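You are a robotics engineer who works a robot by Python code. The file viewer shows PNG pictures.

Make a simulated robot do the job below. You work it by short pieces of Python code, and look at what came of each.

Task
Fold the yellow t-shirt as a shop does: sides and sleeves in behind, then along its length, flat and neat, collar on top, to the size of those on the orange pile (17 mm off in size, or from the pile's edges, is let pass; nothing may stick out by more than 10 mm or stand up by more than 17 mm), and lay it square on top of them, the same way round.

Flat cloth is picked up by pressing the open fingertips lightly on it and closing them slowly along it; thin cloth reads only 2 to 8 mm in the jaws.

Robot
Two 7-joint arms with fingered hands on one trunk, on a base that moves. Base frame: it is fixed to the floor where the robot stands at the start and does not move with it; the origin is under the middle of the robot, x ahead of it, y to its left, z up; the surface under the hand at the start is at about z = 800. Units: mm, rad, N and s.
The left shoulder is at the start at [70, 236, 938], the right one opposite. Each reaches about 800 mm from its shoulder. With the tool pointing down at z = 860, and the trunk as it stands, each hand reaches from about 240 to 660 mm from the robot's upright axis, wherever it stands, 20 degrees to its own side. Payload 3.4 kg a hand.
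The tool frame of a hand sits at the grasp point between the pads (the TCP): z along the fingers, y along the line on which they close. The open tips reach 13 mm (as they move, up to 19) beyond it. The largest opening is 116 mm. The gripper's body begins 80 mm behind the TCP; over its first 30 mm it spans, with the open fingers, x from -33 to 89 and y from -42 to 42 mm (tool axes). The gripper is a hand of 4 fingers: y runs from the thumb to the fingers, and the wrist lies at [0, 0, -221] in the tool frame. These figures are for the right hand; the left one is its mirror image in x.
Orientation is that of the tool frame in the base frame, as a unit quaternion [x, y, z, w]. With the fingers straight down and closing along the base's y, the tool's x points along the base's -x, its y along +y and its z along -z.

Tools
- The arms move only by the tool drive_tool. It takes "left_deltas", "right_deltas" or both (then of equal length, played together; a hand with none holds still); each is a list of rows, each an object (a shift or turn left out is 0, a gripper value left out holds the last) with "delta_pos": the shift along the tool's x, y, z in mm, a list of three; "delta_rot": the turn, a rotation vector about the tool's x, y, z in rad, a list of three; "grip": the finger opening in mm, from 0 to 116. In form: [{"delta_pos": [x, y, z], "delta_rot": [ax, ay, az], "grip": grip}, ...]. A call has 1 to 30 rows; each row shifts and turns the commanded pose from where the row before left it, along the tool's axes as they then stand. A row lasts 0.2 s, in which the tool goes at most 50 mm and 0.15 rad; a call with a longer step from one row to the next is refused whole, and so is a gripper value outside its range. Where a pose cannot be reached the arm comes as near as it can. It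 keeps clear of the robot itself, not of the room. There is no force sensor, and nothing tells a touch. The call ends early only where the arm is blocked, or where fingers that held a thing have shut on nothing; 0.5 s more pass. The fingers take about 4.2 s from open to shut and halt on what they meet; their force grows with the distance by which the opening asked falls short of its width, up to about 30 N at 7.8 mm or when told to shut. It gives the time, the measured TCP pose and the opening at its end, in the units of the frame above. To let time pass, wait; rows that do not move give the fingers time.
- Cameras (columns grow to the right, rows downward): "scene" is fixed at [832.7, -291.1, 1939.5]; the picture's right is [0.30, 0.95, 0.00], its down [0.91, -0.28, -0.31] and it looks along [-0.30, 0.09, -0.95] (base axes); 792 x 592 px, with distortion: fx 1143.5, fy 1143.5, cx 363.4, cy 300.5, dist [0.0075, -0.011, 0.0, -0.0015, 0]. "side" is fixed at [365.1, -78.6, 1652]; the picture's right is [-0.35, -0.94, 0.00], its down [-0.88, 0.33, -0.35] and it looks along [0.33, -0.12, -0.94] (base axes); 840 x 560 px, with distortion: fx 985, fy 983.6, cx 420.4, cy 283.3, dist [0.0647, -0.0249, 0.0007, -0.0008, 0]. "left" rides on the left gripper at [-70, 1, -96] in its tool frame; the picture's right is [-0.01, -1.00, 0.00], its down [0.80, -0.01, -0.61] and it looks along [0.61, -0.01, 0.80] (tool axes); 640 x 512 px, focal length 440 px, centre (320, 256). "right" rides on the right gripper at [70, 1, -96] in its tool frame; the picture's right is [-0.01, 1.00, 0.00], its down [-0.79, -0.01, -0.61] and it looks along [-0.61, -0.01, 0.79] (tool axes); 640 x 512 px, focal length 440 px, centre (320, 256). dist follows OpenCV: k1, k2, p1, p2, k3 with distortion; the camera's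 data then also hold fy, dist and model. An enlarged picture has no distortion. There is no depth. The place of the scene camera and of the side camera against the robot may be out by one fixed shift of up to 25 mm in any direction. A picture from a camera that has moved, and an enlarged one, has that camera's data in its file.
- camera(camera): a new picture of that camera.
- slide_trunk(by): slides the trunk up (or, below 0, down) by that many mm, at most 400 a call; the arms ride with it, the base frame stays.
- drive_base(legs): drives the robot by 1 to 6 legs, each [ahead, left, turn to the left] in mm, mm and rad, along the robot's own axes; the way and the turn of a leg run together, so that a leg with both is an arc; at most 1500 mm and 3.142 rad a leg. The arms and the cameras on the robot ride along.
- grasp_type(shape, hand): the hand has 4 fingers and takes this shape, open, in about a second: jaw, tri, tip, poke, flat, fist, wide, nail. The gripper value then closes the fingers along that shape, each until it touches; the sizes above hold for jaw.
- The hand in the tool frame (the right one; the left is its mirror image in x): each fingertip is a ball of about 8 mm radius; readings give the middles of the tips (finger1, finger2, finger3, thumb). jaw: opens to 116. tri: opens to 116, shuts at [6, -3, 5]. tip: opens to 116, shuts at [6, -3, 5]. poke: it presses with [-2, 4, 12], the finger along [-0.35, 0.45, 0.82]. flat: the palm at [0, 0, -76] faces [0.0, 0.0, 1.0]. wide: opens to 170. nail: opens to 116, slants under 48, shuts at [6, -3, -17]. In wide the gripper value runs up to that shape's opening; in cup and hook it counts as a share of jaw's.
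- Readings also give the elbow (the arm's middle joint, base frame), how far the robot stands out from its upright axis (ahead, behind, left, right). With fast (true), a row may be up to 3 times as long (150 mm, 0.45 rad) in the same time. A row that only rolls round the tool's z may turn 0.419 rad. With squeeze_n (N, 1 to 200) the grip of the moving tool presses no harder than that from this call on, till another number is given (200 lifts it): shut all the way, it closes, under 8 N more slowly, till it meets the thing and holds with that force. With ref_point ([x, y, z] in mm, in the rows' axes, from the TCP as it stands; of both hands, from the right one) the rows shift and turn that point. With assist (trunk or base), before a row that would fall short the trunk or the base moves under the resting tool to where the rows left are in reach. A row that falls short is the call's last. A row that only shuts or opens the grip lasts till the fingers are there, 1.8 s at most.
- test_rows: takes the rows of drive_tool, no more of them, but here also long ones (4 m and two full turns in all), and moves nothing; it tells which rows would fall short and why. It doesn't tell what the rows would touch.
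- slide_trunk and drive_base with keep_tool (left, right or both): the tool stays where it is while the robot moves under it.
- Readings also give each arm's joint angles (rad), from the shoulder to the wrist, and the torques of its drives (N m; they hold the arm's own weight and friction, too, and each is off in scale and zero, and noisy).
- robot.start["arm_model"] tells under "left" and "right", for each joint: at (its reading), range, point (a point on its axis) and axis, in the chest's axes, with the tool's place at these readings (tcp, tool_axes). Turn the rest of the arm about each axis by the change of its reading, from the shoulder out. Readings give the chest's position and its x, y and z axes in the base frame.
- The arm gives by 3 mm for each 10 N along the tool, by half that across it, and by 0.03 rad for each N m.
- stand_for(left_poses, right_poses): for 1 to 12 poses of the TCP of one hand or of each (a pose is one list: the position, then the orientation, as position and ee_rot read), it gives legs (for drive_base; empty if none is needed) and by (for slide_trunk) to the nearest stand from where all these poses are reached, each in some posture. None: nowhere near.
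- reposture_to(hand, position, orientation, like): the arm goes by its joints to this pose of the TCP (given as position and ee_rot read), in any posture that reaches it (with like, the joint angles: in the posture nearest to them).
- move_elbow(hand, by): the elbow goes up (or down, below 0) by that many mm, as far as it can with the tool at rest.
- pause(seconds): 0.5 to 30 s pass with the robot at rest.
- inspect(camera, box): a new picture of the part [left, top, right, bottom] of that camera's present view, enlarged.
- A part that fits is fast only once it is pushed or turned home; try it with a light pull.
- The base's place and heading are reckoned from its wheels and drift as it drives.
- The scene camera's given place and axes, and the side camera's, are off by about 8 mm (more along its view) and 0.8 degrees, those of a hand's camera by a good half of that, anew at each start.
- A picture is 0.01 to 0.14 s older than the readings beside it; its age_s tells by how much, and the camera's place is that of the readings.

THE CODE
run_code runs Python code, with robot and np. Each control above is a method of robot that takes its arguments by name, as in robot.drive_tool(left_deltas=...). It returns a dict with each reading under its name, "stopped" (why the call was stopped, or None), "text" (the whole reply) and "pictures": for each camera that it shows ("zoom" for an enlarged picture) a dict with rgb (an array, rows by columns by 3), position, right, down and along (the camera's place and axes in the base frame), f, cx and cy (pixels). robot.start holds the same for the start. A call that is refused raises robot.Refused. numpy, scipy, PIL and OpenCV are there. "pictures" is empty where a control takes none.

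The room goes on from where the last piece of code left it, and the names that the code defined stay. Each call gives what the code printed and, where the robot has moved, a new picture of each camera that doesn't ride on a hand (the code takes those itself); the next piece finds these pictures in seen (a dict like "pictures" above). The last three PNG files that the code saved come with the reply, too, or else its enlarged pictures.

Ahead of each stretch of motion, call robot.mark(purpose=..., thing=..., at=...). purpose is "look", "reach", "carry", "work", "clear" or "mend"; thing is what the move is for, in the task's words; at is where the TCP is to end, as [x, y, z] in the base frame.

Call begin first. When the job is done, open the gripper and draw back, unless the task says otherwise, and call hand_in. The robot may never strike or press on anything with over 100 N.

Request:
begin()

```text
The code runs in /workdir/runs/start0.
time: 0.0
left_position: [470.5, 17.4, 1025.5]
left_ee_rot: [0.001, 1.0, 0.001, -0.002]
left_finger_gap: 115.8
left_shape: jaw
left_fingertips: [[-18.3, 66.5, 5.4], [18.7, 66.1, 5.4], [19.9, -66.2, 4.5], [-19.5, -65.8, 4.9]]
left_joint angles: [2.522, -0.059, -2.225, 0.848, -0.461, 1.817, -0.86]
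left_joint torques: [11.56, 2.22, 2.08, -5.34, -0.12, 0.03, -0.05]
left_elbow: [242.0, 197.0, 1149.0]
right_position: [333.1, -316.7, 1049.2]
right_ee_rot: [-0.001, 1.0, 0.001, -0.001]
right_finger_gap: 115.8
right_shape: jaw
right_fingertips: [[18.8, 66.5, 5.2], [-18.7, 65.8, 5.4], [-19.1, -65.9, 5.3], [19.4, -65.8, 4.7]]
right_joint angles: [0.166, 2.464, 0.36, 1.669, -0.578, 1.871, 1.927]
right_joint torques: [3.87, 4.83, 3.56, -3.91, -0.06, -0.08, 0.07]
right_elbow: [60.0, -400.0, 1159.0]
trunk travel left (down, up): [-445.0, 495.0]
robot x, y, heading: [-4.9, 1.3, -0.001]
stands out: [570.0, 260.0, 300.0, 480.0]
chest position: [1.9, -1.1, 938.3]
chest axes: [[1.0, 0.0, -0.002], [0.0, 1.0, 0.0012], [0.002, -0.0012, 1.0]]
at 0 s; pictures: scene, side
```

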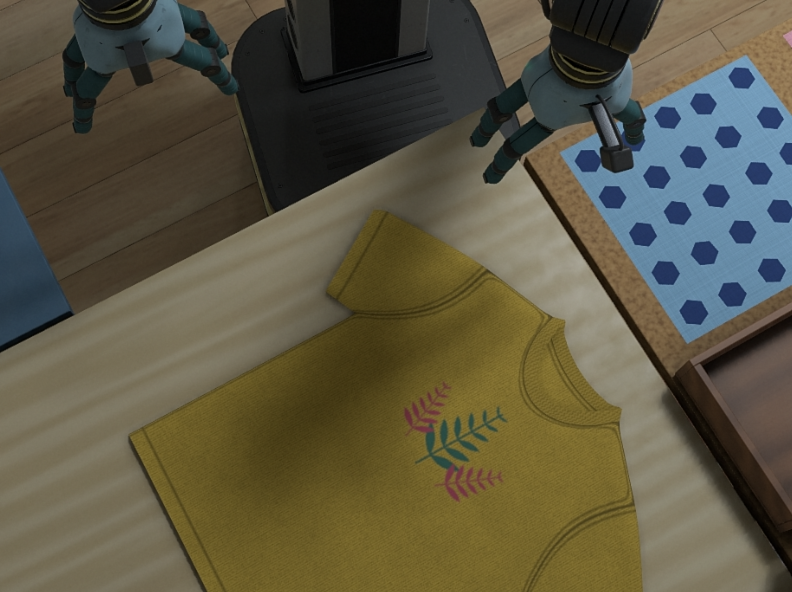

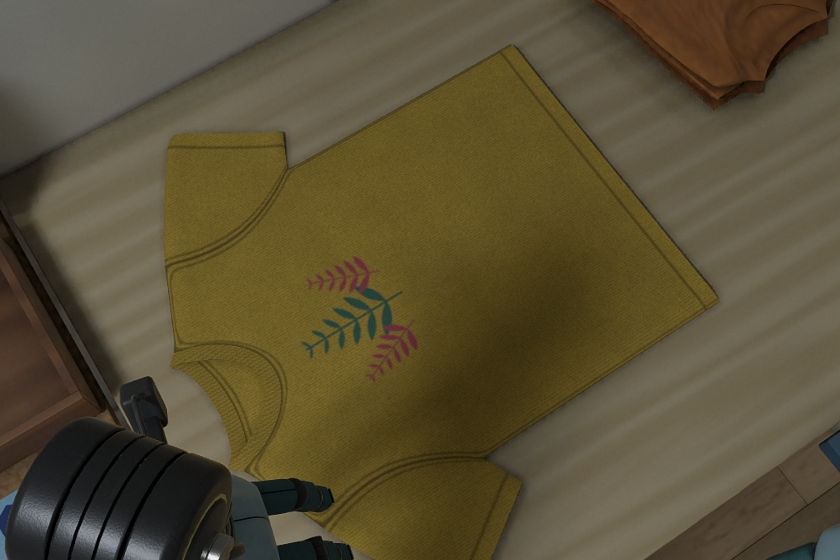

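```python
import json
from PIL import Image
print(robot.start.keys())
print(json.dumps(robot.start['arm_model'],default=lambda o:o.tolist())[:4000])
for k,v in robot.start['pictures'].items():
    print(k,{a:b for a,b in v.items() if a!='rgb'})
for c in ['left','right']:
    r=robot.camera(camera=c)
    p=r['pictures'][c]
    print(c,{a:b for a,b in p.items() if a!='rgb'})
    Image.fromarray(p['rgb']).save(c+'.png')
```

```text
dict_keys(['stopped', 'text', 'time', 'left_position', 'left_ee_rot', 'left_finger_gap', 'left_shape', 'left_fingertips', 'left_joint angles', 'left_joint torques', 'left_elbow', 'right_position', 'right_ee_rot', 'right_finger_gap', 'right_shape', 'right_fingertips', 'right_joint angles', 'right_joint torques', 'right_elbow', 'trunk travel left (down, up)', 'robot x, y, heading', 'stands out', 'chest position', 'chest axes', 'pictures', 'arm_model'])
{"left": {"at": [2.52165, -0.05952, -2.22564, 0.84858, -0.46007, 1.81636, -0.86027], "range": [[-1.15192, 2.96706], [-0.40143, 2.56563], [-2.56563, 2.56563], [0.03491, 2.51327], [-2.86234, 2.86234], [-2.00713, 2.00713], [-3.00197, 3.00197]], "point": [[68.1, 170.3, 0.0], [68.1, 237.2, -0.1], [115.6, 232.4, 66.7], [239.7, 198.5, 211.3], [314.6, 150.7, 260.0], [466.1, 20.0, 310.5], [466.2, 20.0, 255.5]], "axis": [[0.0, -1.0, 0.0012], [-0.8151, 0.0007, 0.5794], [-0.5783, 0.0586, -0.8137], [0.6675, 0.6075, -0.4307], [-0.7343, 0.6332, -0.2449], [0.6531, 0.7573, -0.0003], [-0.0012, 0.0014, 1.0]], "slides": [false, false, false, false, false, false, false], "tcp": [466.4, 19.7, 89.1], "tool_axes": [[-1.0, 0.0012, -0.0012], [0.0012, 1.0, -0.0014], [0.0012, -0.0014, -1.0]]}, "right": {"at": [0.16511, 2.46371, 0.35989, 1.66836, -0.57718, 1.87012, 1.92719], "range": [[-1.15192, 2.96706], [-0.40143, 2.56563], [-2.56563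, 2.56563], [0.03491, 2.51327], [-2.86234, 2.86234], [-2.00713, 2.00713], [-3.00197, 3.00197]], "point": [[68.1, -168.1, 0.4], [68.1, -235.0, 0.5], [57.5, -286.4, 63.6], [58.1, -398.4, 221.5], [143.7, -383.0, 273.2], [328.3, -314.0, 334.4], [328.5, -314.1, 279.4]], "axis": [[0.0, -1.0, 0.0012], [-0.9861, -0.0002, -0.1664], [-0.1296, -0.6263, 0.7687], [-0.445, 0.7296, 0.5193], [0.8945, 0.3345, 0.2966], [-0.3496, 0.9369, -0.0021], [0.0024, -0.0014, -1.0]], "slides": [false, false, false, false, false, false, false], "tcp": [328.9, -314.3, 113.0], "tool_axes": [[-1.0, -0.0008, -0.0024], [-0.0008, 1.0, -0.0014], [0.0024, -0.0014, -1.0]]}}
scene {'position': array([ 832.7, -291.1, 1939.5]), 'right': array([0.2986, 0.9544, 0.    ]), 'down': array([ 0.9064, -0.2835, -0.3133]), 'along': array([-0.299 ,  0.0935, -0.9497]), 'f': 1143.5, 'cx': 363.4, 'cy': 300.5, 'fy': 1143.5, 'dist': array([ 0.0075, -0.011 ,  0.    , -0.0015,  0.    ]), 'model': 'radial', 'age_s': 0.095}
right {'position': array([ 263.5, -316.6, 1145.2]), 'right': array([0.0071, 1.    , 0.0014]), 'down': array([ 0.7967, -0.0065,  0.6043]), 'along': array([ 0.6043, -0.0031, -0.7967]), 'f': 440.3, 'cx': 320.0, 'cy': 256.0, 'age_s': 0.086}
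left {'position': array([ 542.1,   17.6, 1121.3]), 'right': array([ 0.0092, -1.    , -0.0017]), 'down': array([-0.7924, -0.0083,  0.61  ]), 'along': array([-0.61  , -0.0043, -0.7924]), 'f': 440.3, 'cx': 320.0, 'cy': 256.0, 'age_s': 0.083}
side {'position': array([ 365.1,  -78.6, 1652. ]), 'right': array([-0.3511, -0.9364,  0.    ]), 'down': array([-0.876 ,  0.3284, -0.3531]), 'along': array([ 0.3307, -0.124 , -0.9356]), 'f': 985.0, 'cx': 420.4, 'cy': 283.3, 'fy': 983.6, 'dist': array([ 0.0647, -0.0249,  0.0007, -0.0008,  0.    ]), 'model': 'radial', 'age_s': 0.087}
left {'position': array([ 542.1,   17.6, 1121.3]), 'right': array([ 0.0092, -1.    , -0.0017]), 'down': array([-0.7924, -0.0083,  0.61  ]), 'along': array([-0.61  , -0.0043, -0.7924]), 'f': 440.3, 'cx': 320.0, 'cy': 256.0, 'age_s': 0.083}
right {'position': array([ 263.5, -316.6, 1145.2]), 'right': array([0.0071, 1.    , 0.0014]), 'down': array([ 0.7967, -0.0065,  0.6043]), 'along': array([ 0.6043, -0.0031, -0.7967]), 'f': 440.3, 'cx': 320.0, 'cy': 256.0, 'age_s': 0.086}
at 0 s; pictures: left.png, right.png
```

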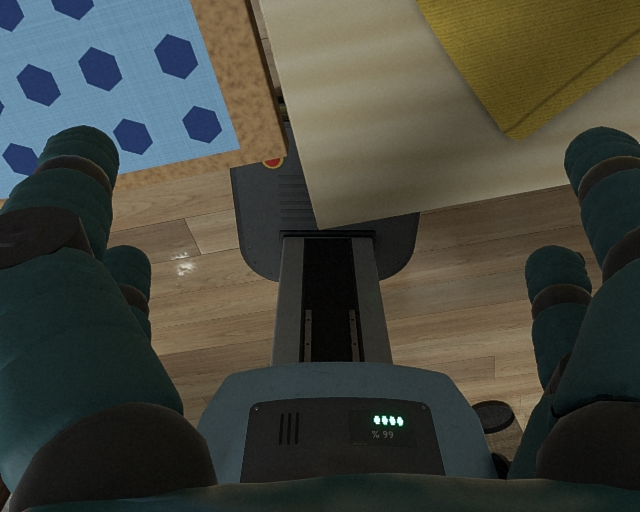

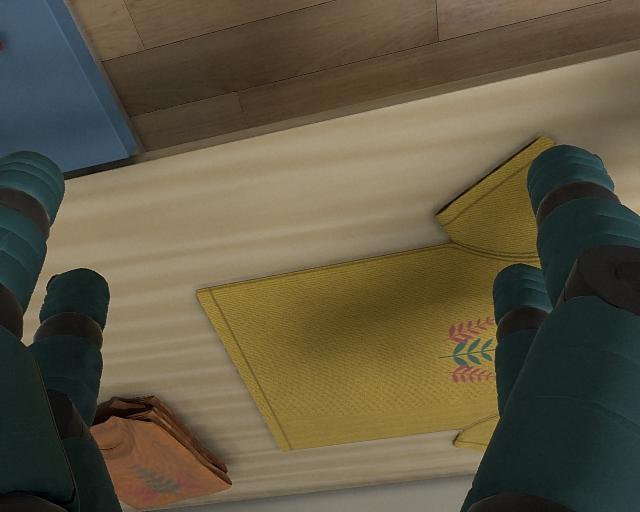

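```python
import cv2
from scipy.spatial.transform import Rotation as Rot
def proj(p,P):
    P=np.asarray(P,float); d=P-np.array(p['position'])
    x=d@np.array(p['right']); y=d@np.array(p['down']); z=d@np.array(p['along'])
    z=np.where(z<1,np.nan,z)
    x=x/z;y=y/z
    if 'dist' in p and p['dist'] is not None:
        k1,k2,p1,p2,k3=p['dist']; r2=x*x+y*y
        rad=1+k1*r2+k2*r2**2+k3*r2**3
        xd=x*rad+2*p1*x*y+p2*(r2+2*x*x); yd=y*rad+p1*(r2+2*y*y)+2*p2*x*y
        xd=np.where(r2>1.0,np.nan,xd)
        x,y=xd,yd
    return np.stack([p['f']*x+p['cx'],p.get('fy',p['f'])*y+p['cy']],-1)
def ray(p,u,v):
    x=(u-p['cx'])/p['f']; y=(v-p['cy'])/p.get('fy',p['f'])
    if 'dist' in p and p['dist'] is not None:
        q=cv2.undistortPoints(np.array([[[x,y]]],float),np.eye(3),np.array(p['dist'],float))[0,0]; x,y=q
    d=x*np.array(p['right'])+y*np.array(p['down'])+np.array(p['along'])
    return d/np.linalg.norm(d)
def back(p,u,v,z=800):
    d=ray(p,u,v); o=np.array(p['position']); return o+d*(z-o[2])/d[2]
def tri(obs):
    A=np.zeros((3,3));b=np.zeros(3)
    for p,u,v in obs:
        d=ray(p,u,v);M=np.eye(3)-np.outer(d,d);A+=M;b+=M@np.array(p['position'])
    X=np.linalg.solve(A,b)
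    return X,[float(np.linalg.norm(np.cross(X-np.array(p['position']),ray(p,u,v)))) for p,u,v in obs]
def ortho(p,x0=200,x1=1200,y0=-1000,y1=300,z=800,s=1.0,grid=100,gain=1.5):
    xs=np.arange(x1,x0,-1/s); ys=np.arange(y1,y0,-1/s)
    X,Y=np.meshgrid(xs,ys,indexing='ij')
    uv=proj(p,np.stack([X,Y,np.full_like(X,z)],-1)); uv=np.nan_to_num(uv,nan=-10).astype(np.float32)
    im=cv2.remap(p['rgb'],uv[...,0],uv[...,1],cv2.INTER_CUBIC)
    im=np.clip(im*gain,0,255).astype(np.uint8)
    if grid:
        ov=im.copy()
        for x in np.arange(np.ceil(x0/grid)*grid,x1,grid):
            r=int(round((x1-x)*s)); cv2.line(ov,(0,r),(im.shape[1],r),(255,255,255),1)
        for y in np.arange(np.ceil(y0/grid)*grid,y1,grid):
            c=int(round((y1-y)*s)); cv2.line(ov,(c,0),(c,im.shape[0]),(255,255,255),1)
        im=cv2.addWeighted(im,0.7,ov,0.3,0)
        for x in np.arange(np.ceil(x0/grid)*grid,x1,grid):
            cv2.putText(im,str(int(x)),(2,int((x1-x)*s)-2),0,0.4,(0,255,255),1)
        for y in np.arange(np.ceil(y0/grid)*grid,y1,grid):
            cv2.putText(im,str(int(y)),(int((y1-y)*s)+2,12),0,0.4,(0,255,255),1)
    return im
def save(n,im): Image.fromarray(im).save(n+'.png')
P0=robot.start['pictures']
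for c in ['side','scene','right']:
    save('o_'+c,ortho(P0[c]))
```

```text
at 0 s; pictures: o_side.png, o_scene.png, o_right.png
```

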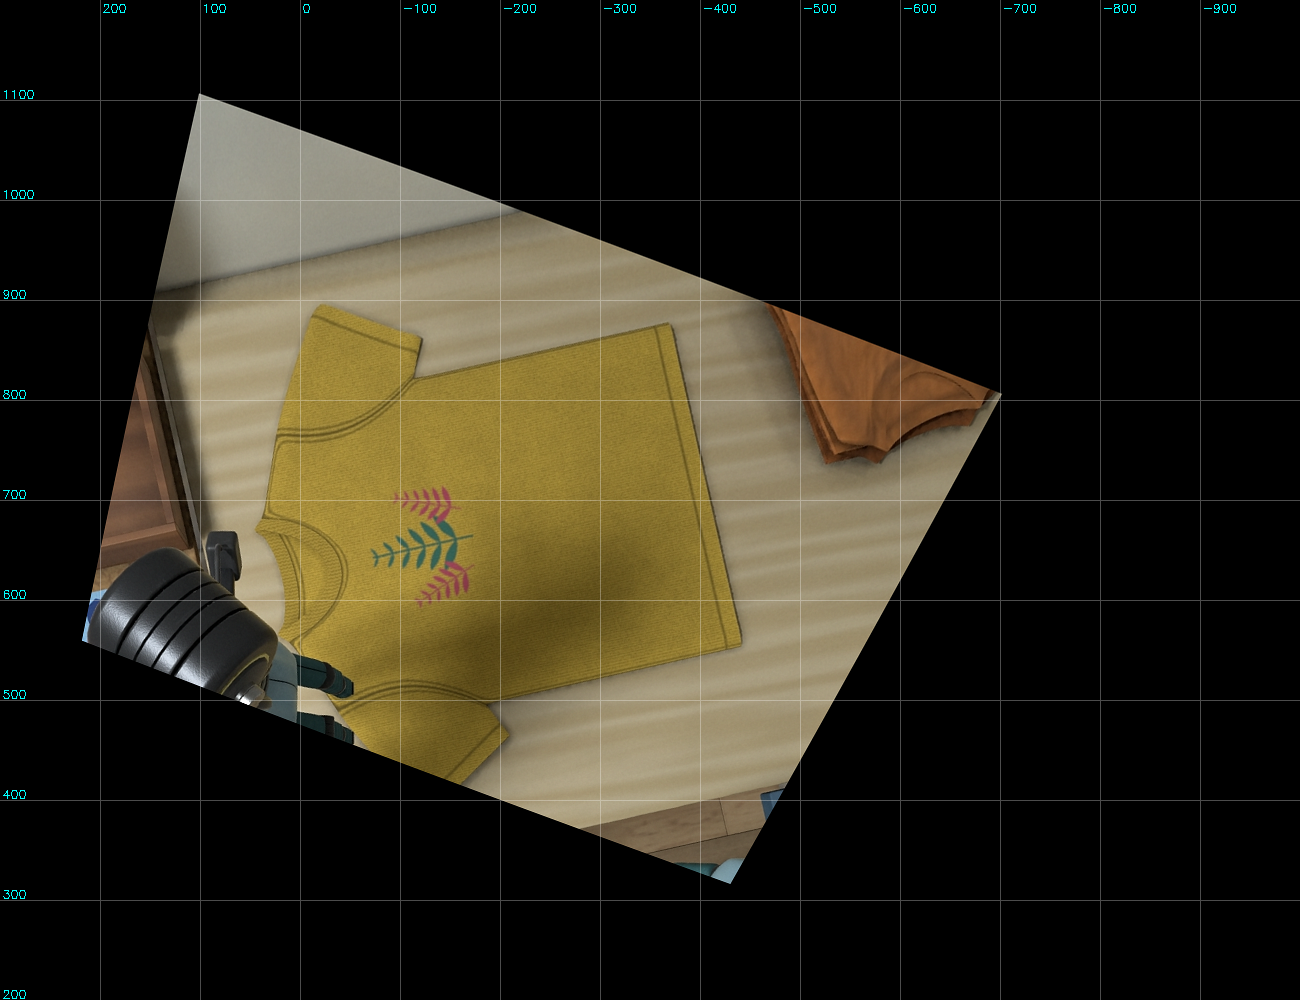

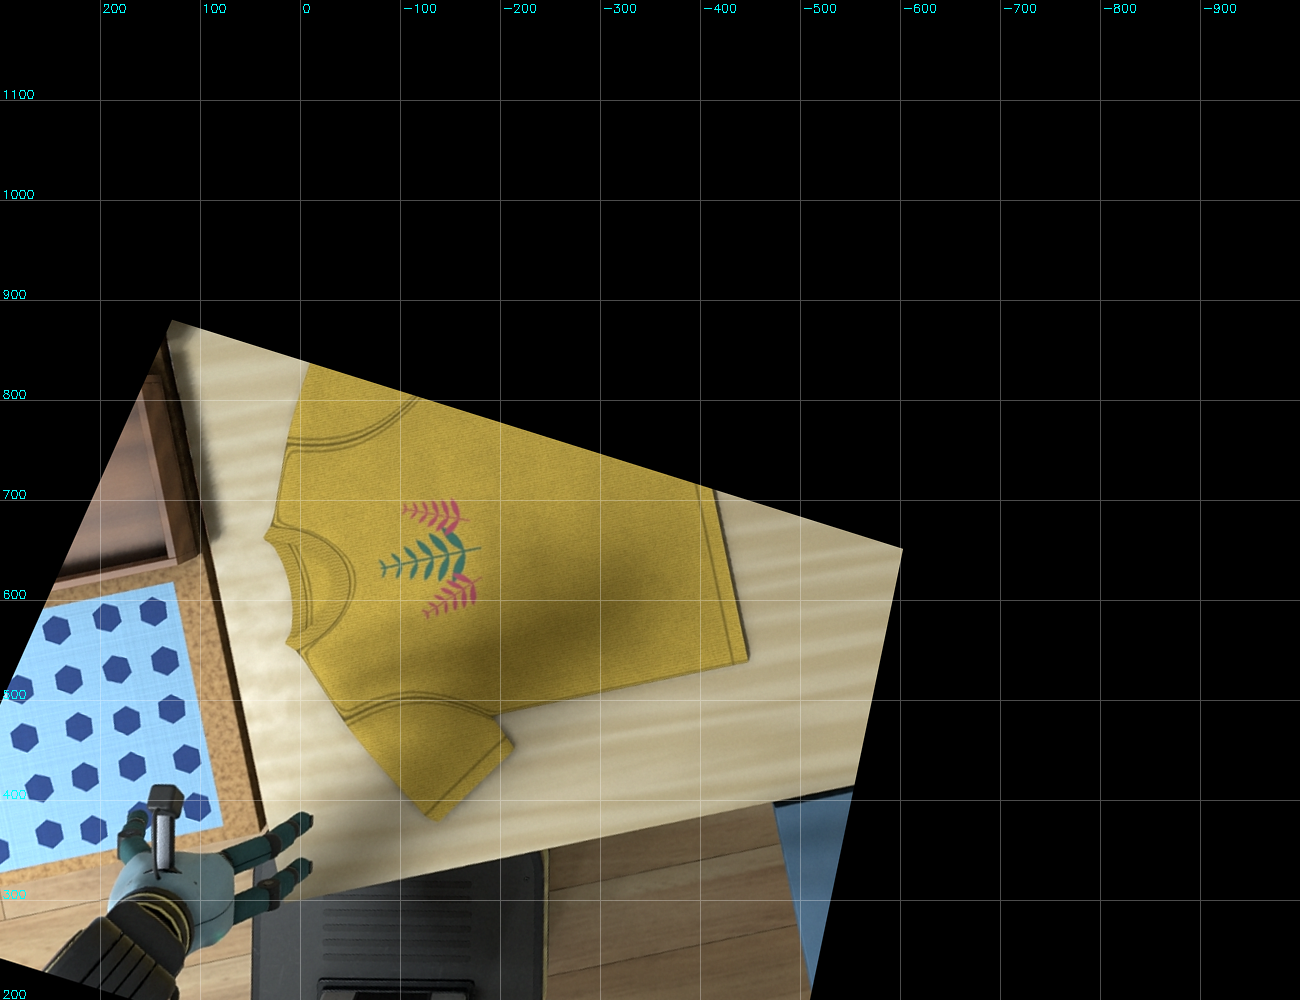

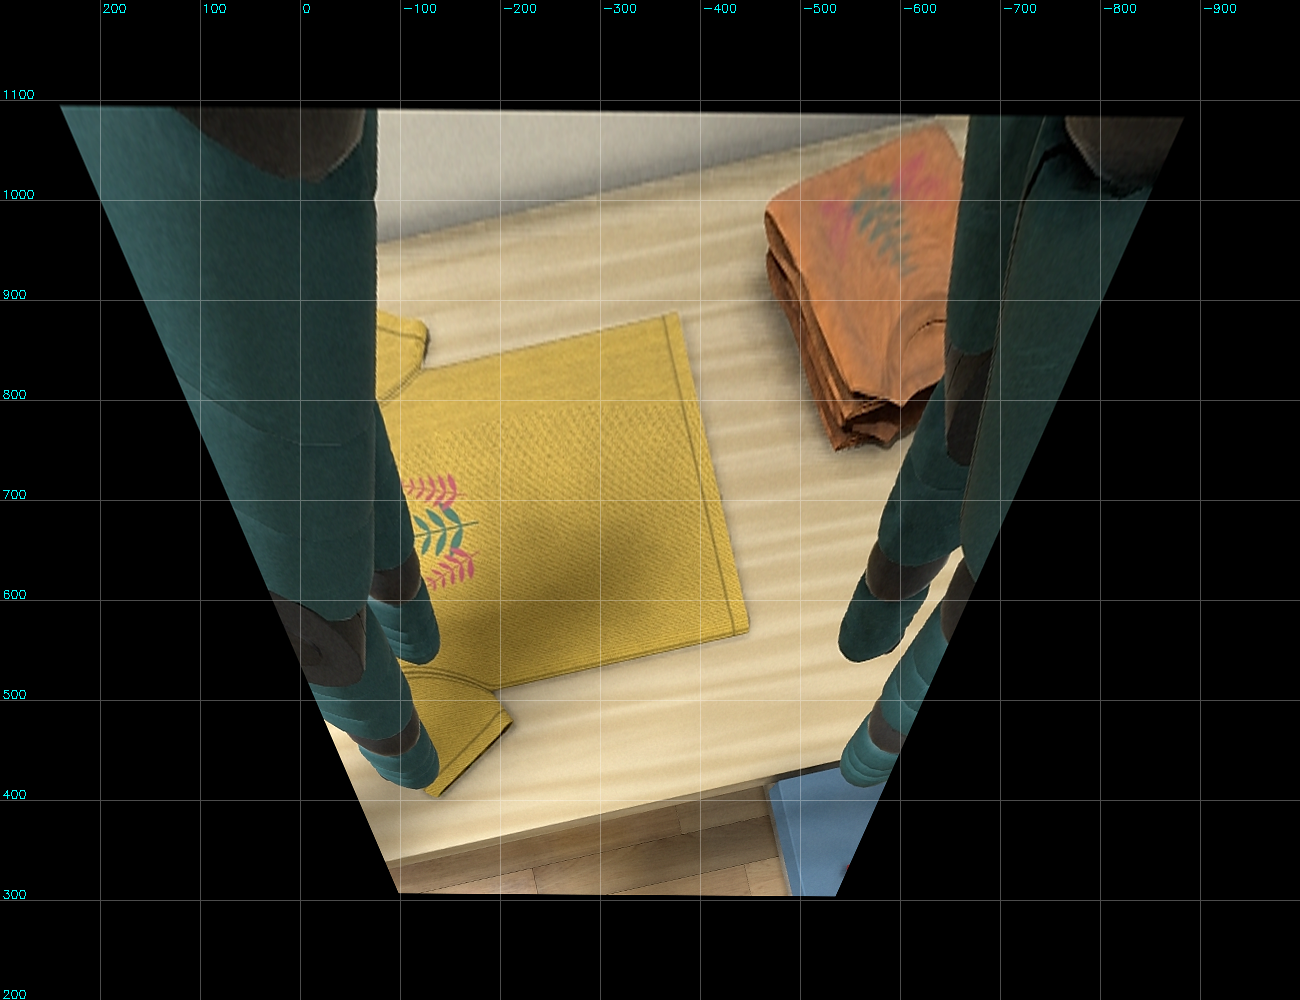

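```python
Z={}
Z['pile_r']=robot.inspect(camera='right',box=[60,370,260,512])['pictures']['zoom']
Z['pile_s']=robot.inspect(camera='side',box=[580,0,840,140])['pictures']['zoom']
Z['collar']=robot.inspect(camera='scene',box=[470,280,680,460])['pictures']['zoom']
for k in Z:
    print(k,Z[k]['rgb'].shape,{a:b for a,b in Z[k].items() if a!='rgb'})
    save(k,np.clip(Z[k]['rgb']*1.6,0,255).astype(np.uint8))
```

```text
pile_r (512, 640, 3) {'position': array([ 263.5, -316.6, 1145.2]), 'right': array([0.0071, 1.    , 0.0014]), 'down': array([ 0.7967, -0.0065,  0.6043]), 'along': array([ 0.6043, -0.0031, -0.7967]), 'f': 1409.1, 'cx': 832.0, 'cy': -307.2, 'age_s': 0.086}
pile_s (564, 840, 3) {'position': array([ 365.1,  -78.6, 1652. ]), 'right': array([-0.3511, -0.9364,  0.    ]), 'down': array([-0.876 ,  0.3284, -0.3531]), 'along': array([ 0.3307, -0.124 , -0.9356]), 'f': 3225.8, 'cx': -519.9, 'cy': 925.3, 'age_s': 0.087}
collar (588, 792, 3) {'position': array([ 832.7, -291.1, 1939.5]), 'right': array([0.2986, 0.9544, 0.    ]), 'down': array([ 0.9064, -0.2835, -0.3133]), 'along': array([-0.299 ,  0.0935, -0.9497]), 'f': 3732.5, 'cx': -295.3, 'cy': 66.9, 'age_s': 0.095}
at 0 s; pictures: pile_r.png, pile_s.png, collar.png
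```

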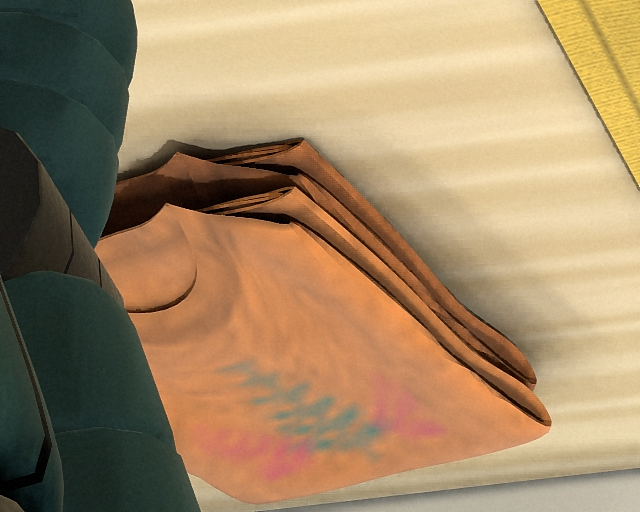

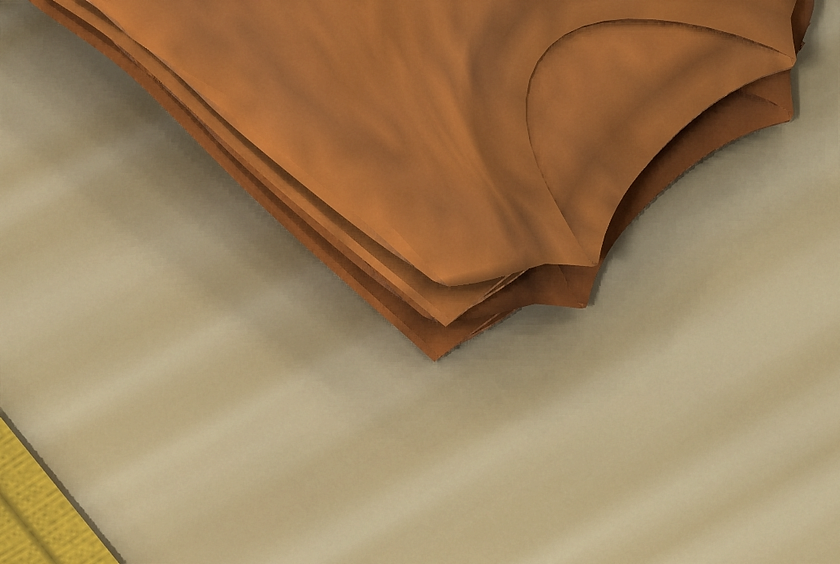

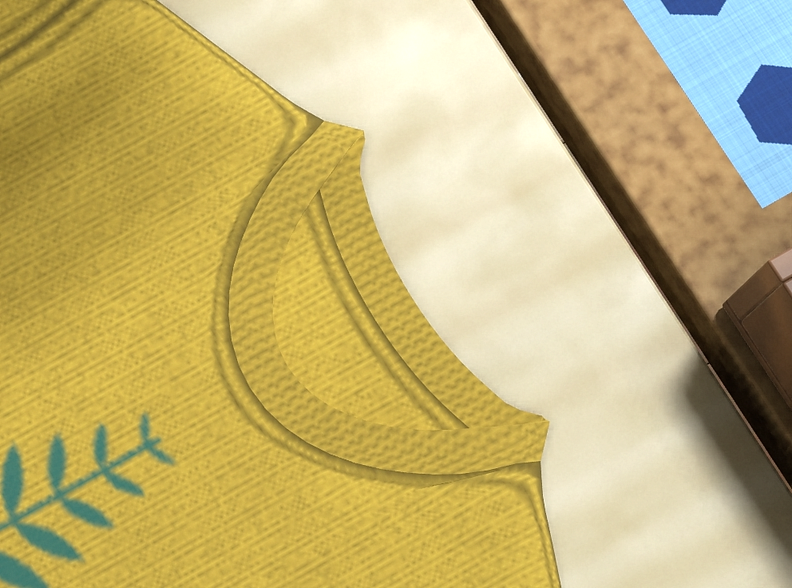

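```python
Z['blue_r']=robot.inspect(camera='right',box=[0,0,260,208])['pictures']['zoom']
Z['base_l']=robot.inspect(camera='left',box=[180,60,500,316])['pictures']['zoom']
Z['base_s']=robot.inspect(camera='scene',box=[180,0,580,300])['pictures']['zoom']
for k in ['blue_r','base_l','base_s']:
    save(k,np.clip(255*(Z[k]['rgb']/255.)**0.7*1.2,0,255).astype(np.uint8))
print(tri([(P0['left'],515,140),(P0['right'],543,136)]))
print(tri([(P0['left'],515,140),(P0['right'],543,136),(P0['scene'],380,208)]))
print(tri([(P0['side'],719,300),(P0['right'],196,290),(P0['scene'],129,437)]))
print(tri([(P0['side'],514,45),(P0['right'],281,451)]))
print('blue',tri([(P0['scene'],72,314),(P0['right'],133,154)]))
```

```text
(array([ 406.08911475, -133.58510401,  796.14711001]), [0.8036059389262368, 0.8036059389263076])
(array([ 398.03837851, -134.03048384,  806.01375633]), [12.011370272876329, 5.392434627764044, 15.51412695658702])
(array([ 549.54179997, -439.40848568,  820.26674488]), [6.3166629184311684, 1.121150370247218, 5.962328003683697])
(array([ 872.64393264, -373.18374896,  806.34891151]), [4.031693510582174, 4.0316935105821])
blue (array([ 406.82500317, -467.13927547,  821.38281108]), [3.1645522140447087, 3.1645522140447464])
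at 0 s; pictures: blue_r.png, base_l.png, base_s.png
```

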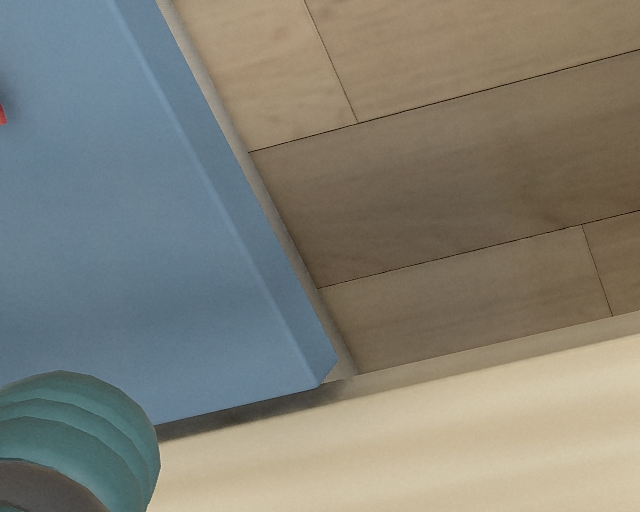

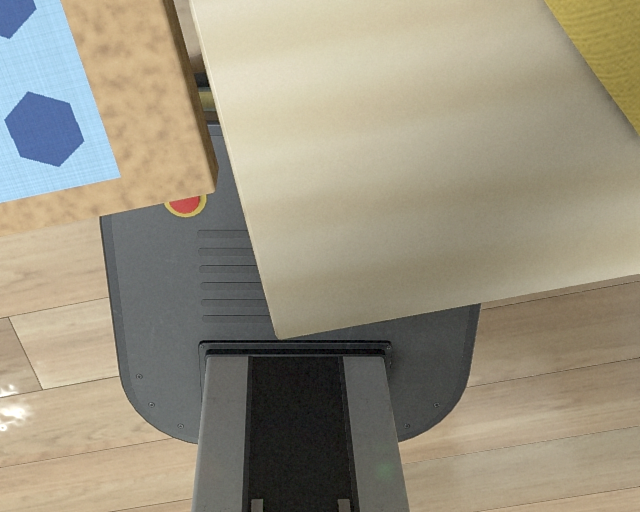

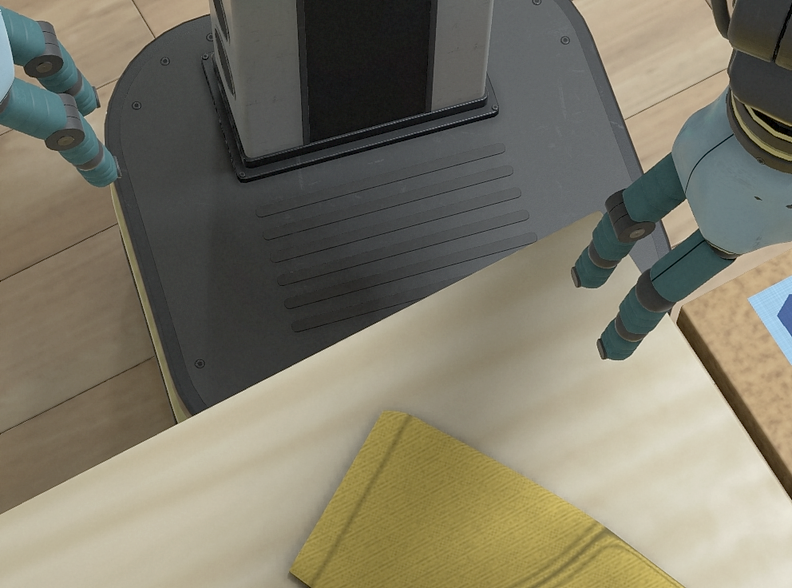

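```python
print(tri([(P0['left'],279,231),(P0['scene'],431,55)]))
print(tri([(P0['left'],376,231),(P0['scene'],303,91)]))
for uv in [(231,170),(419,215),(283,121),(280,281),(380,280)]:
    print(uv,back(P0['left'],*uv,z=230))
for uv in [(237,90),(272,212),(515,120),(260,20)]:
    print(uv,back(P0['scene'],*uv,z=230))
print('chest', [back(P0['left'],u,v,z=zz).round() for (u,v) in [(330,363),(235,372),(445,372)] for zz in (800,850)])
print('corner',back(P0['left'],319,229,z=797))
save('o_left',ortho(P0['left'],x0=-100,x1=600,y0=-500,y1=400,z=797))
save('o_right',ortho(P0['right'],x0=250,x1=1100,y0=-800,y1=100,z=797))
```

```text
(array([-113.62969623,  125.23993926,  173.0501147 ]), [7.441318262100108, 7.441318262099982])
(array([ -66.14602308, -116.52045096,  248.18525234]), [11.995595370555082, 11.995595370555009])
(231, 170) [ 94.99666992 212.69957234 230.        ]
(419, 215) [ -18.27155877 -221.98723239  230.        ]
(283, 121) [207.332094    92.48578057 230.        ]
(280, 281) [-229.45699252  118.86506172  230.        ]
(380, 280) [-223.09228437 -147.92142831  230.        ]
(237, 90) [-122.99747396 -213.88837463  230.        ]
(272, 212) [ 106.79115006 -218.70567708  230.        ]
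(515, 120) [ 68.4196799  211.84817176 230.        ]
(260, 20) [-240.75591561 -140.5936255   230.        ]
chest [array([142.,   3., 800.]), array([204.,   5., 850.]), array([125., 113., 800.]), array([190.,  98., 850.]), array([ 127., -130.,  800.]), array([ 192., -107.,  850.])]
corner [322.68442741  17.0060184  797.        ]
at 0 s; pictures: o_left.png, o_right.png
```

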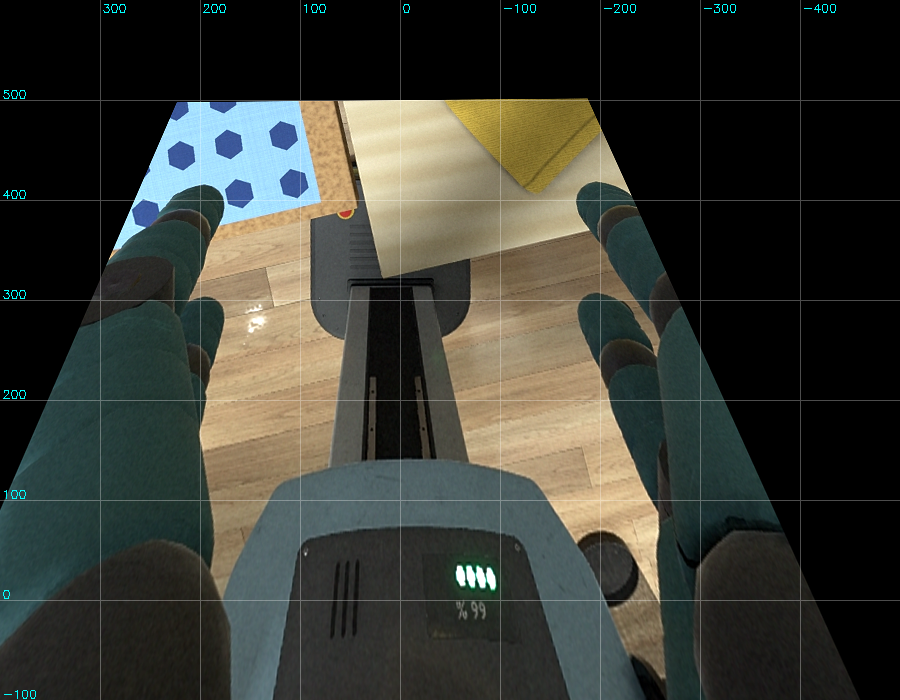

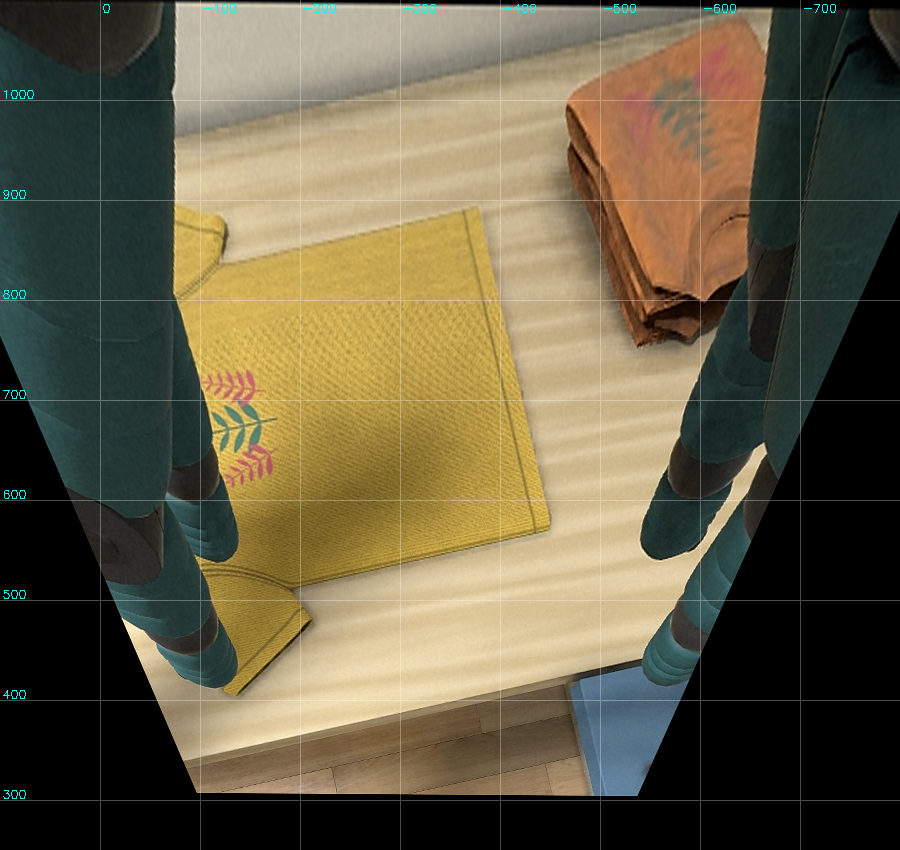

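```python
TH=np.radians(12.3); c_,s_=np.cos(TH),np.sin(TH)
RT=np.array([[c_,-s_,0],[s_,c_,0],[0,0,1]])   # table -> base
def T2B(p): return RT@np.asarray(p,float)
def B2T(p): return RT.T@np.asarray(p,float)
def camT(p):
    q=dict(p)
    for k in ['position','right','down','along']: q[k]=B2T(p[k])
    return q
# shirt corners in side, scene, right
pts={'hemN':dict(side=(719,300),right=(196,290),scene=(129,437)),
     'hemF':dict(side=(514,45),right=(281,451)),
     'slvN_top':dict(left=(515,140),right=(543,136),scene=(380,208)),
     'slvN_bot':dict(side=(522,480),right=(436,214),scene=(327,292)),
     'pitN':dict(side=(487,457),right=(450,241),scene=(353,314)),
     'pitF':dict(side=(288,169),right=(459,431)),
     'slvF_bot':dict(side=(284,131),right=(453,445)),
     'slvF_top':dict(side=(172,134)),
     'colF':dict(side=(170,365),scene=(621,409)),
     'colN':dict(scene=(565,320),side=(229,467))}
for k,d in pts.items():
    print(k,{c:B2T(back(P0[c],*uv,z=800))[:2].round(0).tolist() for c,uv in d.items()})
pp={'botL':((437,360),(303,139)),'topL':((445,285),(293,223)),'midL':((446,324),(293,188)),'topcolL':((597,264),(167,204)),'botcolL':((585,307),(177,152))}
for k,(a,b) in pp.items():
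    X,e=tri([(Z['pile_s'],*a),(Z['pile_r'],*b)]); print(k,B2T(X).round(0),np.round(e,1))
for z in (830,840,850):
    print(z,'side',[B2T(back(Z['pile_s'],*uv,z=z))[:2].round(0).tolist() for uv in [(445,285),(597,264),(795,62)]])
    print(z,'right',[B2T(back(Z['pile_r'],*uv,z=z))[:2].round(0).tolist() for uv in [(293,223),(167,204),(550,428),(250,503)]])
```

```text
hemN {'side': [448.0, -550.0], 'right': [460.0, -559.0], 'scene': [434.0, -553.0]}
hemF {'side': [776.0, -549.0], 'right': [786.0, -559.0]}
slvN_top {'left': [371.0, -216.0], 'right': [366.0, -218.0], 'scene': [343.0, -208.0]}
slvN_bot {'side': [411.0, -304.0], 'right': [422.0, -308.0], 'scene': [398.0, -304.0]}
pitN {'side': [444.0, -290.0], 'right': [455.0, -297.0], 'scene': [432.0, -293.0]}
pitF {'side': [779.0, -286.0], 'right': [791.0, -300.0]}
slvF_bot {'side': [817.0, -303.0], 'right': [826.0, -309.0]}
slvF_top {'side': [872.0, -210.0]}
colF {'side': [666.0, -99.0], 'scene': [656.0, -105.0]}
colN {'scene': [548.0, -104.0], 'side': [557.0, -99.0]}
botL [ 602. -666.  813.] [2.4 2.4]
topL [ 611. -664.  844.] [2.1 2.1]
midL [ 604. -663.  834.] [2.8 2.8]
topcolL [ 593. -708.  841.] [2. 2.]
botcolL [ 590. -710.  821.] [2.4 2.4]
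830 side [[616.0, -671.0], [597.0, -713.0], [619.0, -809.0]]
830 right [[631.0, -681.0], [609.0, -723.0], [812.0, -640.0], [853.0, -811.0]]
840 side [[612.0, -665.0], [594.0, -706.0], [616.0, -801.0]]
840 right [[617.0, -671.0], [595.0, -712.0], [793.0, -631.0], [832.0, -797.0]]
850 side [[609.0, -658.0], [591.0, -699.0], [613.0, -793.0]]
850 right [[603.0, -661.0], [582.0, -700.0], [773.0, -622.0], [811.0, -783.0]]
at 0 s; pictures: none, as the robot has not moved
```

```python
def ori(tilt=0,yaw=0,lean=0):
    """table frame: fingers down, closing along v; tilt (deg) points fingers to +v; lean points them to +w; yaw about z"""
    R0=np.array([[0,-1,0],[-1,0,0],[0,0,-1]],float).T
    return (Rot.from_euler('z',yaw,degrees=True)*Rot.from_euler('y',-tilt,degrees=True)*Rot.from_euler('x',lean,degrees=True)).as_matrix()@R0
def rows_from(p,R,poses):
    rows=[]
    for q in poses:
        p2,R2=q[0],q[1]
        row={'delta_pos':(R.T@(np.asarray(p2)-p)).tolist(),'delta_rot':Rot.from_matrix(R.T@R2).as_rotvec().tolist()}
        if len(q)>2 and q[2] is not None: row['grip']=float(q[2])
        rows.append(row); p,R=np.asarray(p2,float),R2
    return rows
def meas(r,h): return np.array(r[h+'_position'],float),Rot.from_quat(r[h+'_ee_rot']).as_matrix()
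S=robot.start
def test_virtual(path,vr,wr,dz):
    out={}
    for h in path:
        p,R=meas(S,h)
        poses=[(np.array(q[0],float)-[vr+5,wr,dz],q[1]) for q in path[h]]
        out[h+'_deltas']=rows_from(p,R,poses)
    return robot.test_rows(**out)['text']
def path1(vf):
    P={}
    for h,w in (('left',-162),('right',-528)):
        P[h]=[([713,w,900],ori()),([713,w,810],ori()),([713,w,1000],ori(10)),([vf+370,w,1150],ori(30)),([vf+200,w,980],ori(35)),([vf+20,w,815],ori(45))]
    return P
for vr,dz,vf in [(130,200,470),(100,200,470),(130,150,470)]:
    print(vr,dz,vf,test_virtual(path1(vf),vr,-330,dz))
```

```text
130 200 470 left hand would fall short: row 6 (row 6: joint 4 at its end (1 is at the shoulder); short by 86.0 mm and 0.07 rad; the last pose is in reach with the trunk moved by 50.0 mm; with assist the robot looks for a place from which the rows are in reach)
right hand would fall short: row 1, 2, 3, 4, 5, 6 (row 1: joint 1, 2 at its end (1 is at the shoulder); short by 44.0 mm and 0.157 rad; the last pose is in reach with the trunk moved by 50.0 mm; with assist the robot looks for a place from which the rows are in reach)
left fingertips at the last pose, as now bent (base frame): [[312.0, 187.0, 565.0], [312.0, 149.0, 565.0], [405.0, 149.0, 658.0], [405.0, 187.0, 658.0]]
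right fingertips at the last pose, as now bent (base frame): [[311.0, -217.0, 565.0], [312.0, -179.0, 565.0], [405.0, -179.0, 659.0], [405.0, -217.0, 659.0]]
100 200 470 left hand would fall short: row 4, 6 (row 4: the arm is stretched; short by 26.0 mm and 0.035 rad; another posture of the arm reaches the last pose; with assist the robot looks for a place from which the rows are in reach)
right hand would fall short: row 1, 2, 3, 4, 5, 6 (row 1: joint 1, 2 at its end (1 is at the shoulder); short by 75.0 mm and 0.244 rad; the last pose is in reach with the trunk moved by 50.0 mm; with assist the robot looks for a place from which the rows are in reach)
left fingertips at the last pose, as now bent (base frame): [[342.0, 187.0, 565.0], [342.0, 149.0, 565.0], [435.0, 149.0, 658.0], [435.0, 187.0, 658.0]]
right fingertips at the last pose, as now bent (base frame): [[341.0, -217.0, 565.0], [342.0, -179.0, 565.0], [435.0, -179.0, 659.0], [435.0, -217.0, 659.0]]
130 150 470 left hand would fall short: row 4, 6 (row 4: the arm is stretched; short by 9.0 mm and 0.017 rad; the last pose is in reach with the trunk moved by 100.0 mm; with assist the robot looks for a place from which the rows are in reach)
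right hand would fall short: row 1, 2, 3, 4, 5, 6 (row 1: joint 1, 2 at its end (1 is at the shoulder); short by 32.0 mm and 0.122 rad; the last pose is in reach with the trunk moved by 100.0 mm; with assist the robot looks for a place from which the rows are in reach)
left fingertips at the last pose, as now bent (base frame): [[311.0, 187.0, 615.0], [311.0, 149.0, 615.0], [405.0, 149.0, 708.0], [405.0, 187.0, 708.0]]
right fingertips at the last pose, as now bent (base frame): [[311.0, -217.0, 615.0], [311.0, -179.0, 615.0], [405.0, -179.0, 709.0], [405.0, -217.0, 709.0]]
at 0 s; pictures: scene, side
```

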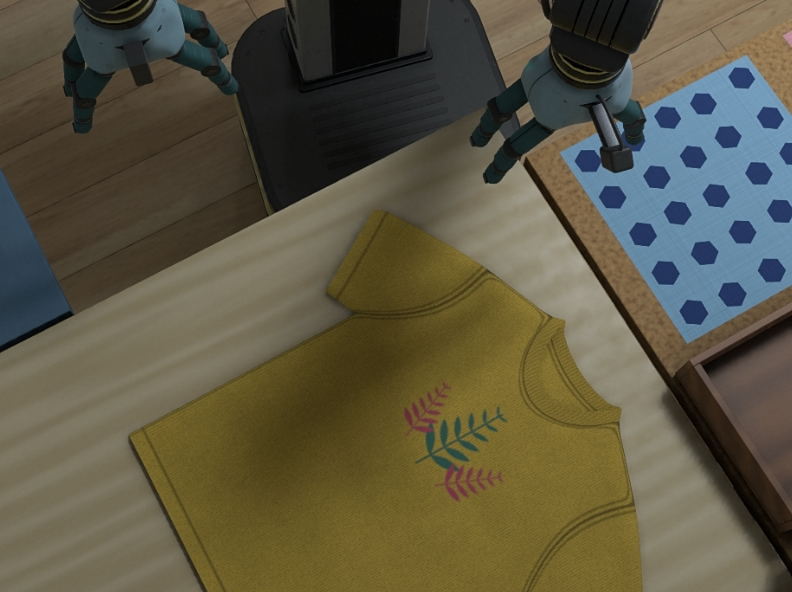

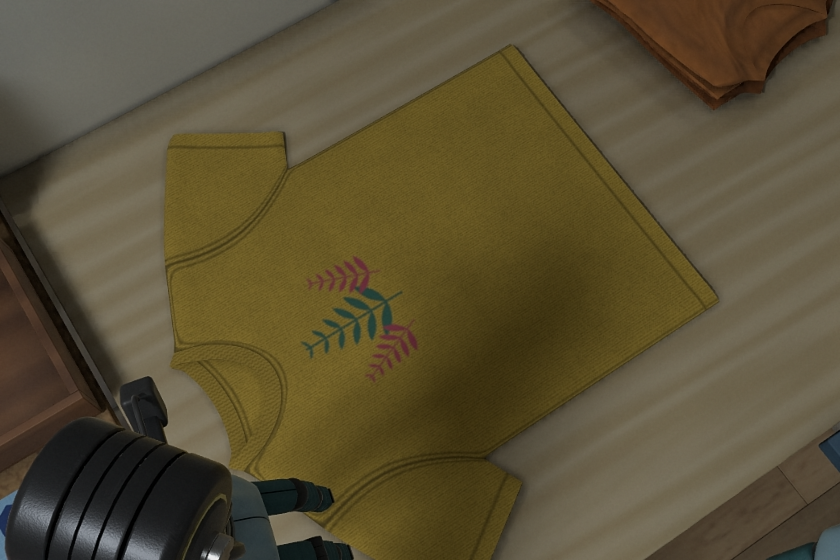

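```python
from scipy.optimize import least_squares
AM=S['arm_model']
def rotm(a,t):
    K=np.array([[0,-a[2],a[1]],[a[2],0,-a[0]],[-a[1],a[0],0]]); return np.eye(3)+np.sin(t)*K+(1-np.cos(t))*K@K
MD={h:dict(at=np.array(AM[h]['at']),rng=np.array(AM[h]['range']),pt=np.array(AM[h]['point']),ax=np.array(AM[h]['axis'])/np.linalg.norm(AM[h]['axis'],axis=1)[:,None],tcp=np.array(AM[h]['tcp']),R=Rot.from_matrix(np.array(AM[h]['tool_axes']).T).as_matrix()) for h in ('left','right')}
def fk(h,q,full=False):
    m=MD[h]; R=np.eye(3); t=np.zeros(3); P=[];A=[]
    for i in range(7):
        P.append(R@m['pt'][i]+t); A.append(R@m['ax'][i])
        Ri=rotm(m['ax'][i],q[i]-m['at'][i]); t=t+R@(m['pt'][i]-Ri@m['pt'][i]); R=R@Ri
    p=R@m['tcp']+t; Rr=R@m['R']
    return (p,Rr,np.array(P),np.array(A)) if full else (p,Rr)
def ik(h,p,R,q0,iters=60,center=0.0):
    m=MD[h]; q=np.array(q0,float); lo,hi=m['rng'][:,0]+0.03,m['rng'][:,1]-0.03
    for it in range(iters):
        pp,RR,P,A=fk(h,q,True)
        e=np.r_[(p-pp)/300,Rot.from_matrix(R@RR.T).as_rotvec()]
        if np.linalg.norm(e)<1e-3 and (center==0 or it>8): break
        J=np.vstack([np.cross(A,pp-P).T/300,A.T])
        Wt=np.ones(7)
        for k in range(2):
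            Jw=J*Wt; Ji=(Wt[:,None]*Jw.T)@np.linalg.inv(Jw@Jw.T+1e-3*np.eye(6))
            dq=Ji@e
            if center and it<8:
                u=(q-(lo+hi)/2)/((hi-lo)/2); dq+=(np.eye(7)-Ji@J)@(-center*u**3)*Wt
            bad=((q<=lo+1e-6)&(dq<0))|((q>=hi-1e-6)&(dq>0))
            if not bad.any(): break
            Wt[bad]=0
        n=np.abs(dq).max()
        if n>0.3: dq*=0.3/n
        q=np.clip(q+dq,lo,hi)
    pp,RR=fk(h,q)
    return q,np.linalg.norm(p-pp),np.linalg.norm(Rot.from_matrix(R@RR.T).as_rotvec())
rng=np.random.default_rng(0)
def sols(h,p,R,n=60):
    m=MD[h]; out=[]
    for i in range(n):
        q,e,a=ik(h,np.array(p,float),R,rng.uniform(m['rng'][:,0],m['rng'][:,1]),80,0.1)
        if e<2 and a<0.01 and all(np.abs(q-o).max()>0.5 for o in out): out.append(q)
    return out
print(fk('right',np.zeros(7),True)[2].round(0),fk('right',np.zeros(7))[1].round(2))
for h,w in (('left',-162),('right',-528)):
  for nm,p,R in (('pinch',[713-130,w+330,810-1138],ori()),('end',[490-130,w+330,815-1138],ori(40)),('top',[820-130,w+330,1150-1138],ori(50))):
    print(h,nm)
    for q in sols(h,p,R,40): print('  ',q.round(2),fk(h,q,True)[2][3].round(0))
```

```text
[[  68. -168.    0.]
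 [  68. -235.    0.]
 [  68. -235.  -82.]
 [  97. -235. -273.]
 [  69. -235. -370.]
 [  69. -236. -576.]
 [  69. -236. -631.]] [[ 0.  1.  0.]
 [ 1. -0. -0.]
 [-0.  0. -1.]]
left pinch
   [ 0.82 -0.06 -0.15  1.03  0.07 -1.86 -2.97] [ 288.  216. -165.]
   [ 0.85 -0.36  0.35  1.03  2.63  1.8  -0.1 ] [ 282.  151. -150.]
   [ 1.14  0.37 -1.14  1.03 -2.05  1.59  0.57] [314. 312. -98.]
   [ 1.01  0.29 -0.85  1.03  0.84 -1.7  -2.64] [ 306.  294. -126.]
   [ 1.74  0.27 -2.34  1.03 -1.    1.07  0.55] [337. 291.  25.]
left end
left top
   [ 1.18 -0.36  0.19  1.37  2.74  1.63 -0.11] [317. 146. -72.]
   [ 1.5   0.47 -0.96  1.37 -2.37  1.47  0.68] [323. 341.  -1.]
   [ 2.03  0.57 -1.77  1.37  1.28 -1.1  -2.24] [290. 362. 104.]
   [ 1.86  0.58 -1.51  1.37 -2.01  1.23  0.86] [302. 364.  71.]
   [ 1.58  0.52 -1.09  1.37  0.87 -1.41 -2.41] [318. 350.  17.]
   [ 2.44  0.35 -2.44  1.37  1.79 -0.72 -2.22] [255. 314. 187.]
   [ 1.2   0.06 -0.29  1.37  0.14 -1.67 -2.87] [333. 245. -74.]
right pinch
   [ 1.19  0.46 -1.24  1.06 -1.94  1.54  0.55] [ 310. -333.  -86.]
   [ 1.05  0.4  -0.95  1.06  0.96 -1.65 -2.66] [ 303. -319. -114.]
   [ 1.69  0.39 -2.21  1.06 -1.15  1.12  0.54] [ 330. -318.   14.]
   [ 0.85 -0.31  0.39  1.06 -0.51 -1.81  2.97] [ 284. -161. -153.]
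   [ 0.87 -0.36  0.48  1.06  2.54  1.78 -0.21] [ 285. -151. -147.]
   [ 0.86  0.16 -0.41  1.06 -2.71  1.82  0.28] [ 291. -269. -157.]
right end
right top
   [ 2.41  0.47 -2.38  1.4   1.72 -0.75 -2.27] [ 252. -341.  175.]
   [-1.    2.52  1.21  1.4   1.39 -1.   -2.27] [ 273. -373.  121.]
   [-0.94  2.54  1.12  1.4  -1.69  0.96  0.88] [ 269. -369.  131.]
   [ 1.85  0.66 -1.51  1.4  -1.99  1.2   0.8 ] [ 292. -380.   68.]
   [ 2.21  0.6  -2.05  1.4  -1.68  0.94  0.88] [ 268. -368.  135.]
   [ 1.17 -0.27  0.19  1.4   2.83  1.65 -0.13] [ 323. -167.  -76.]
   [ 1.18 -0.32  0.24  1.4  -0.37 -1.64  2.97] [ 321. -157.  -73.]
   [ 1.66  0.63 -1.22  1.4   0.99 -1.33 -2.41] [ 303. -374.   33.]
   [ 1.27  0.33 -0.53  1.4   0.48 -1.6  -2.72] [ 327. -311.  -52.]
   [ 1.38  0.47 -0.75  1.4  -2.47  1.52  0.55] [ 321. -341.  -26.]
at 0 s; pictures: none, as the robot has not moved
```

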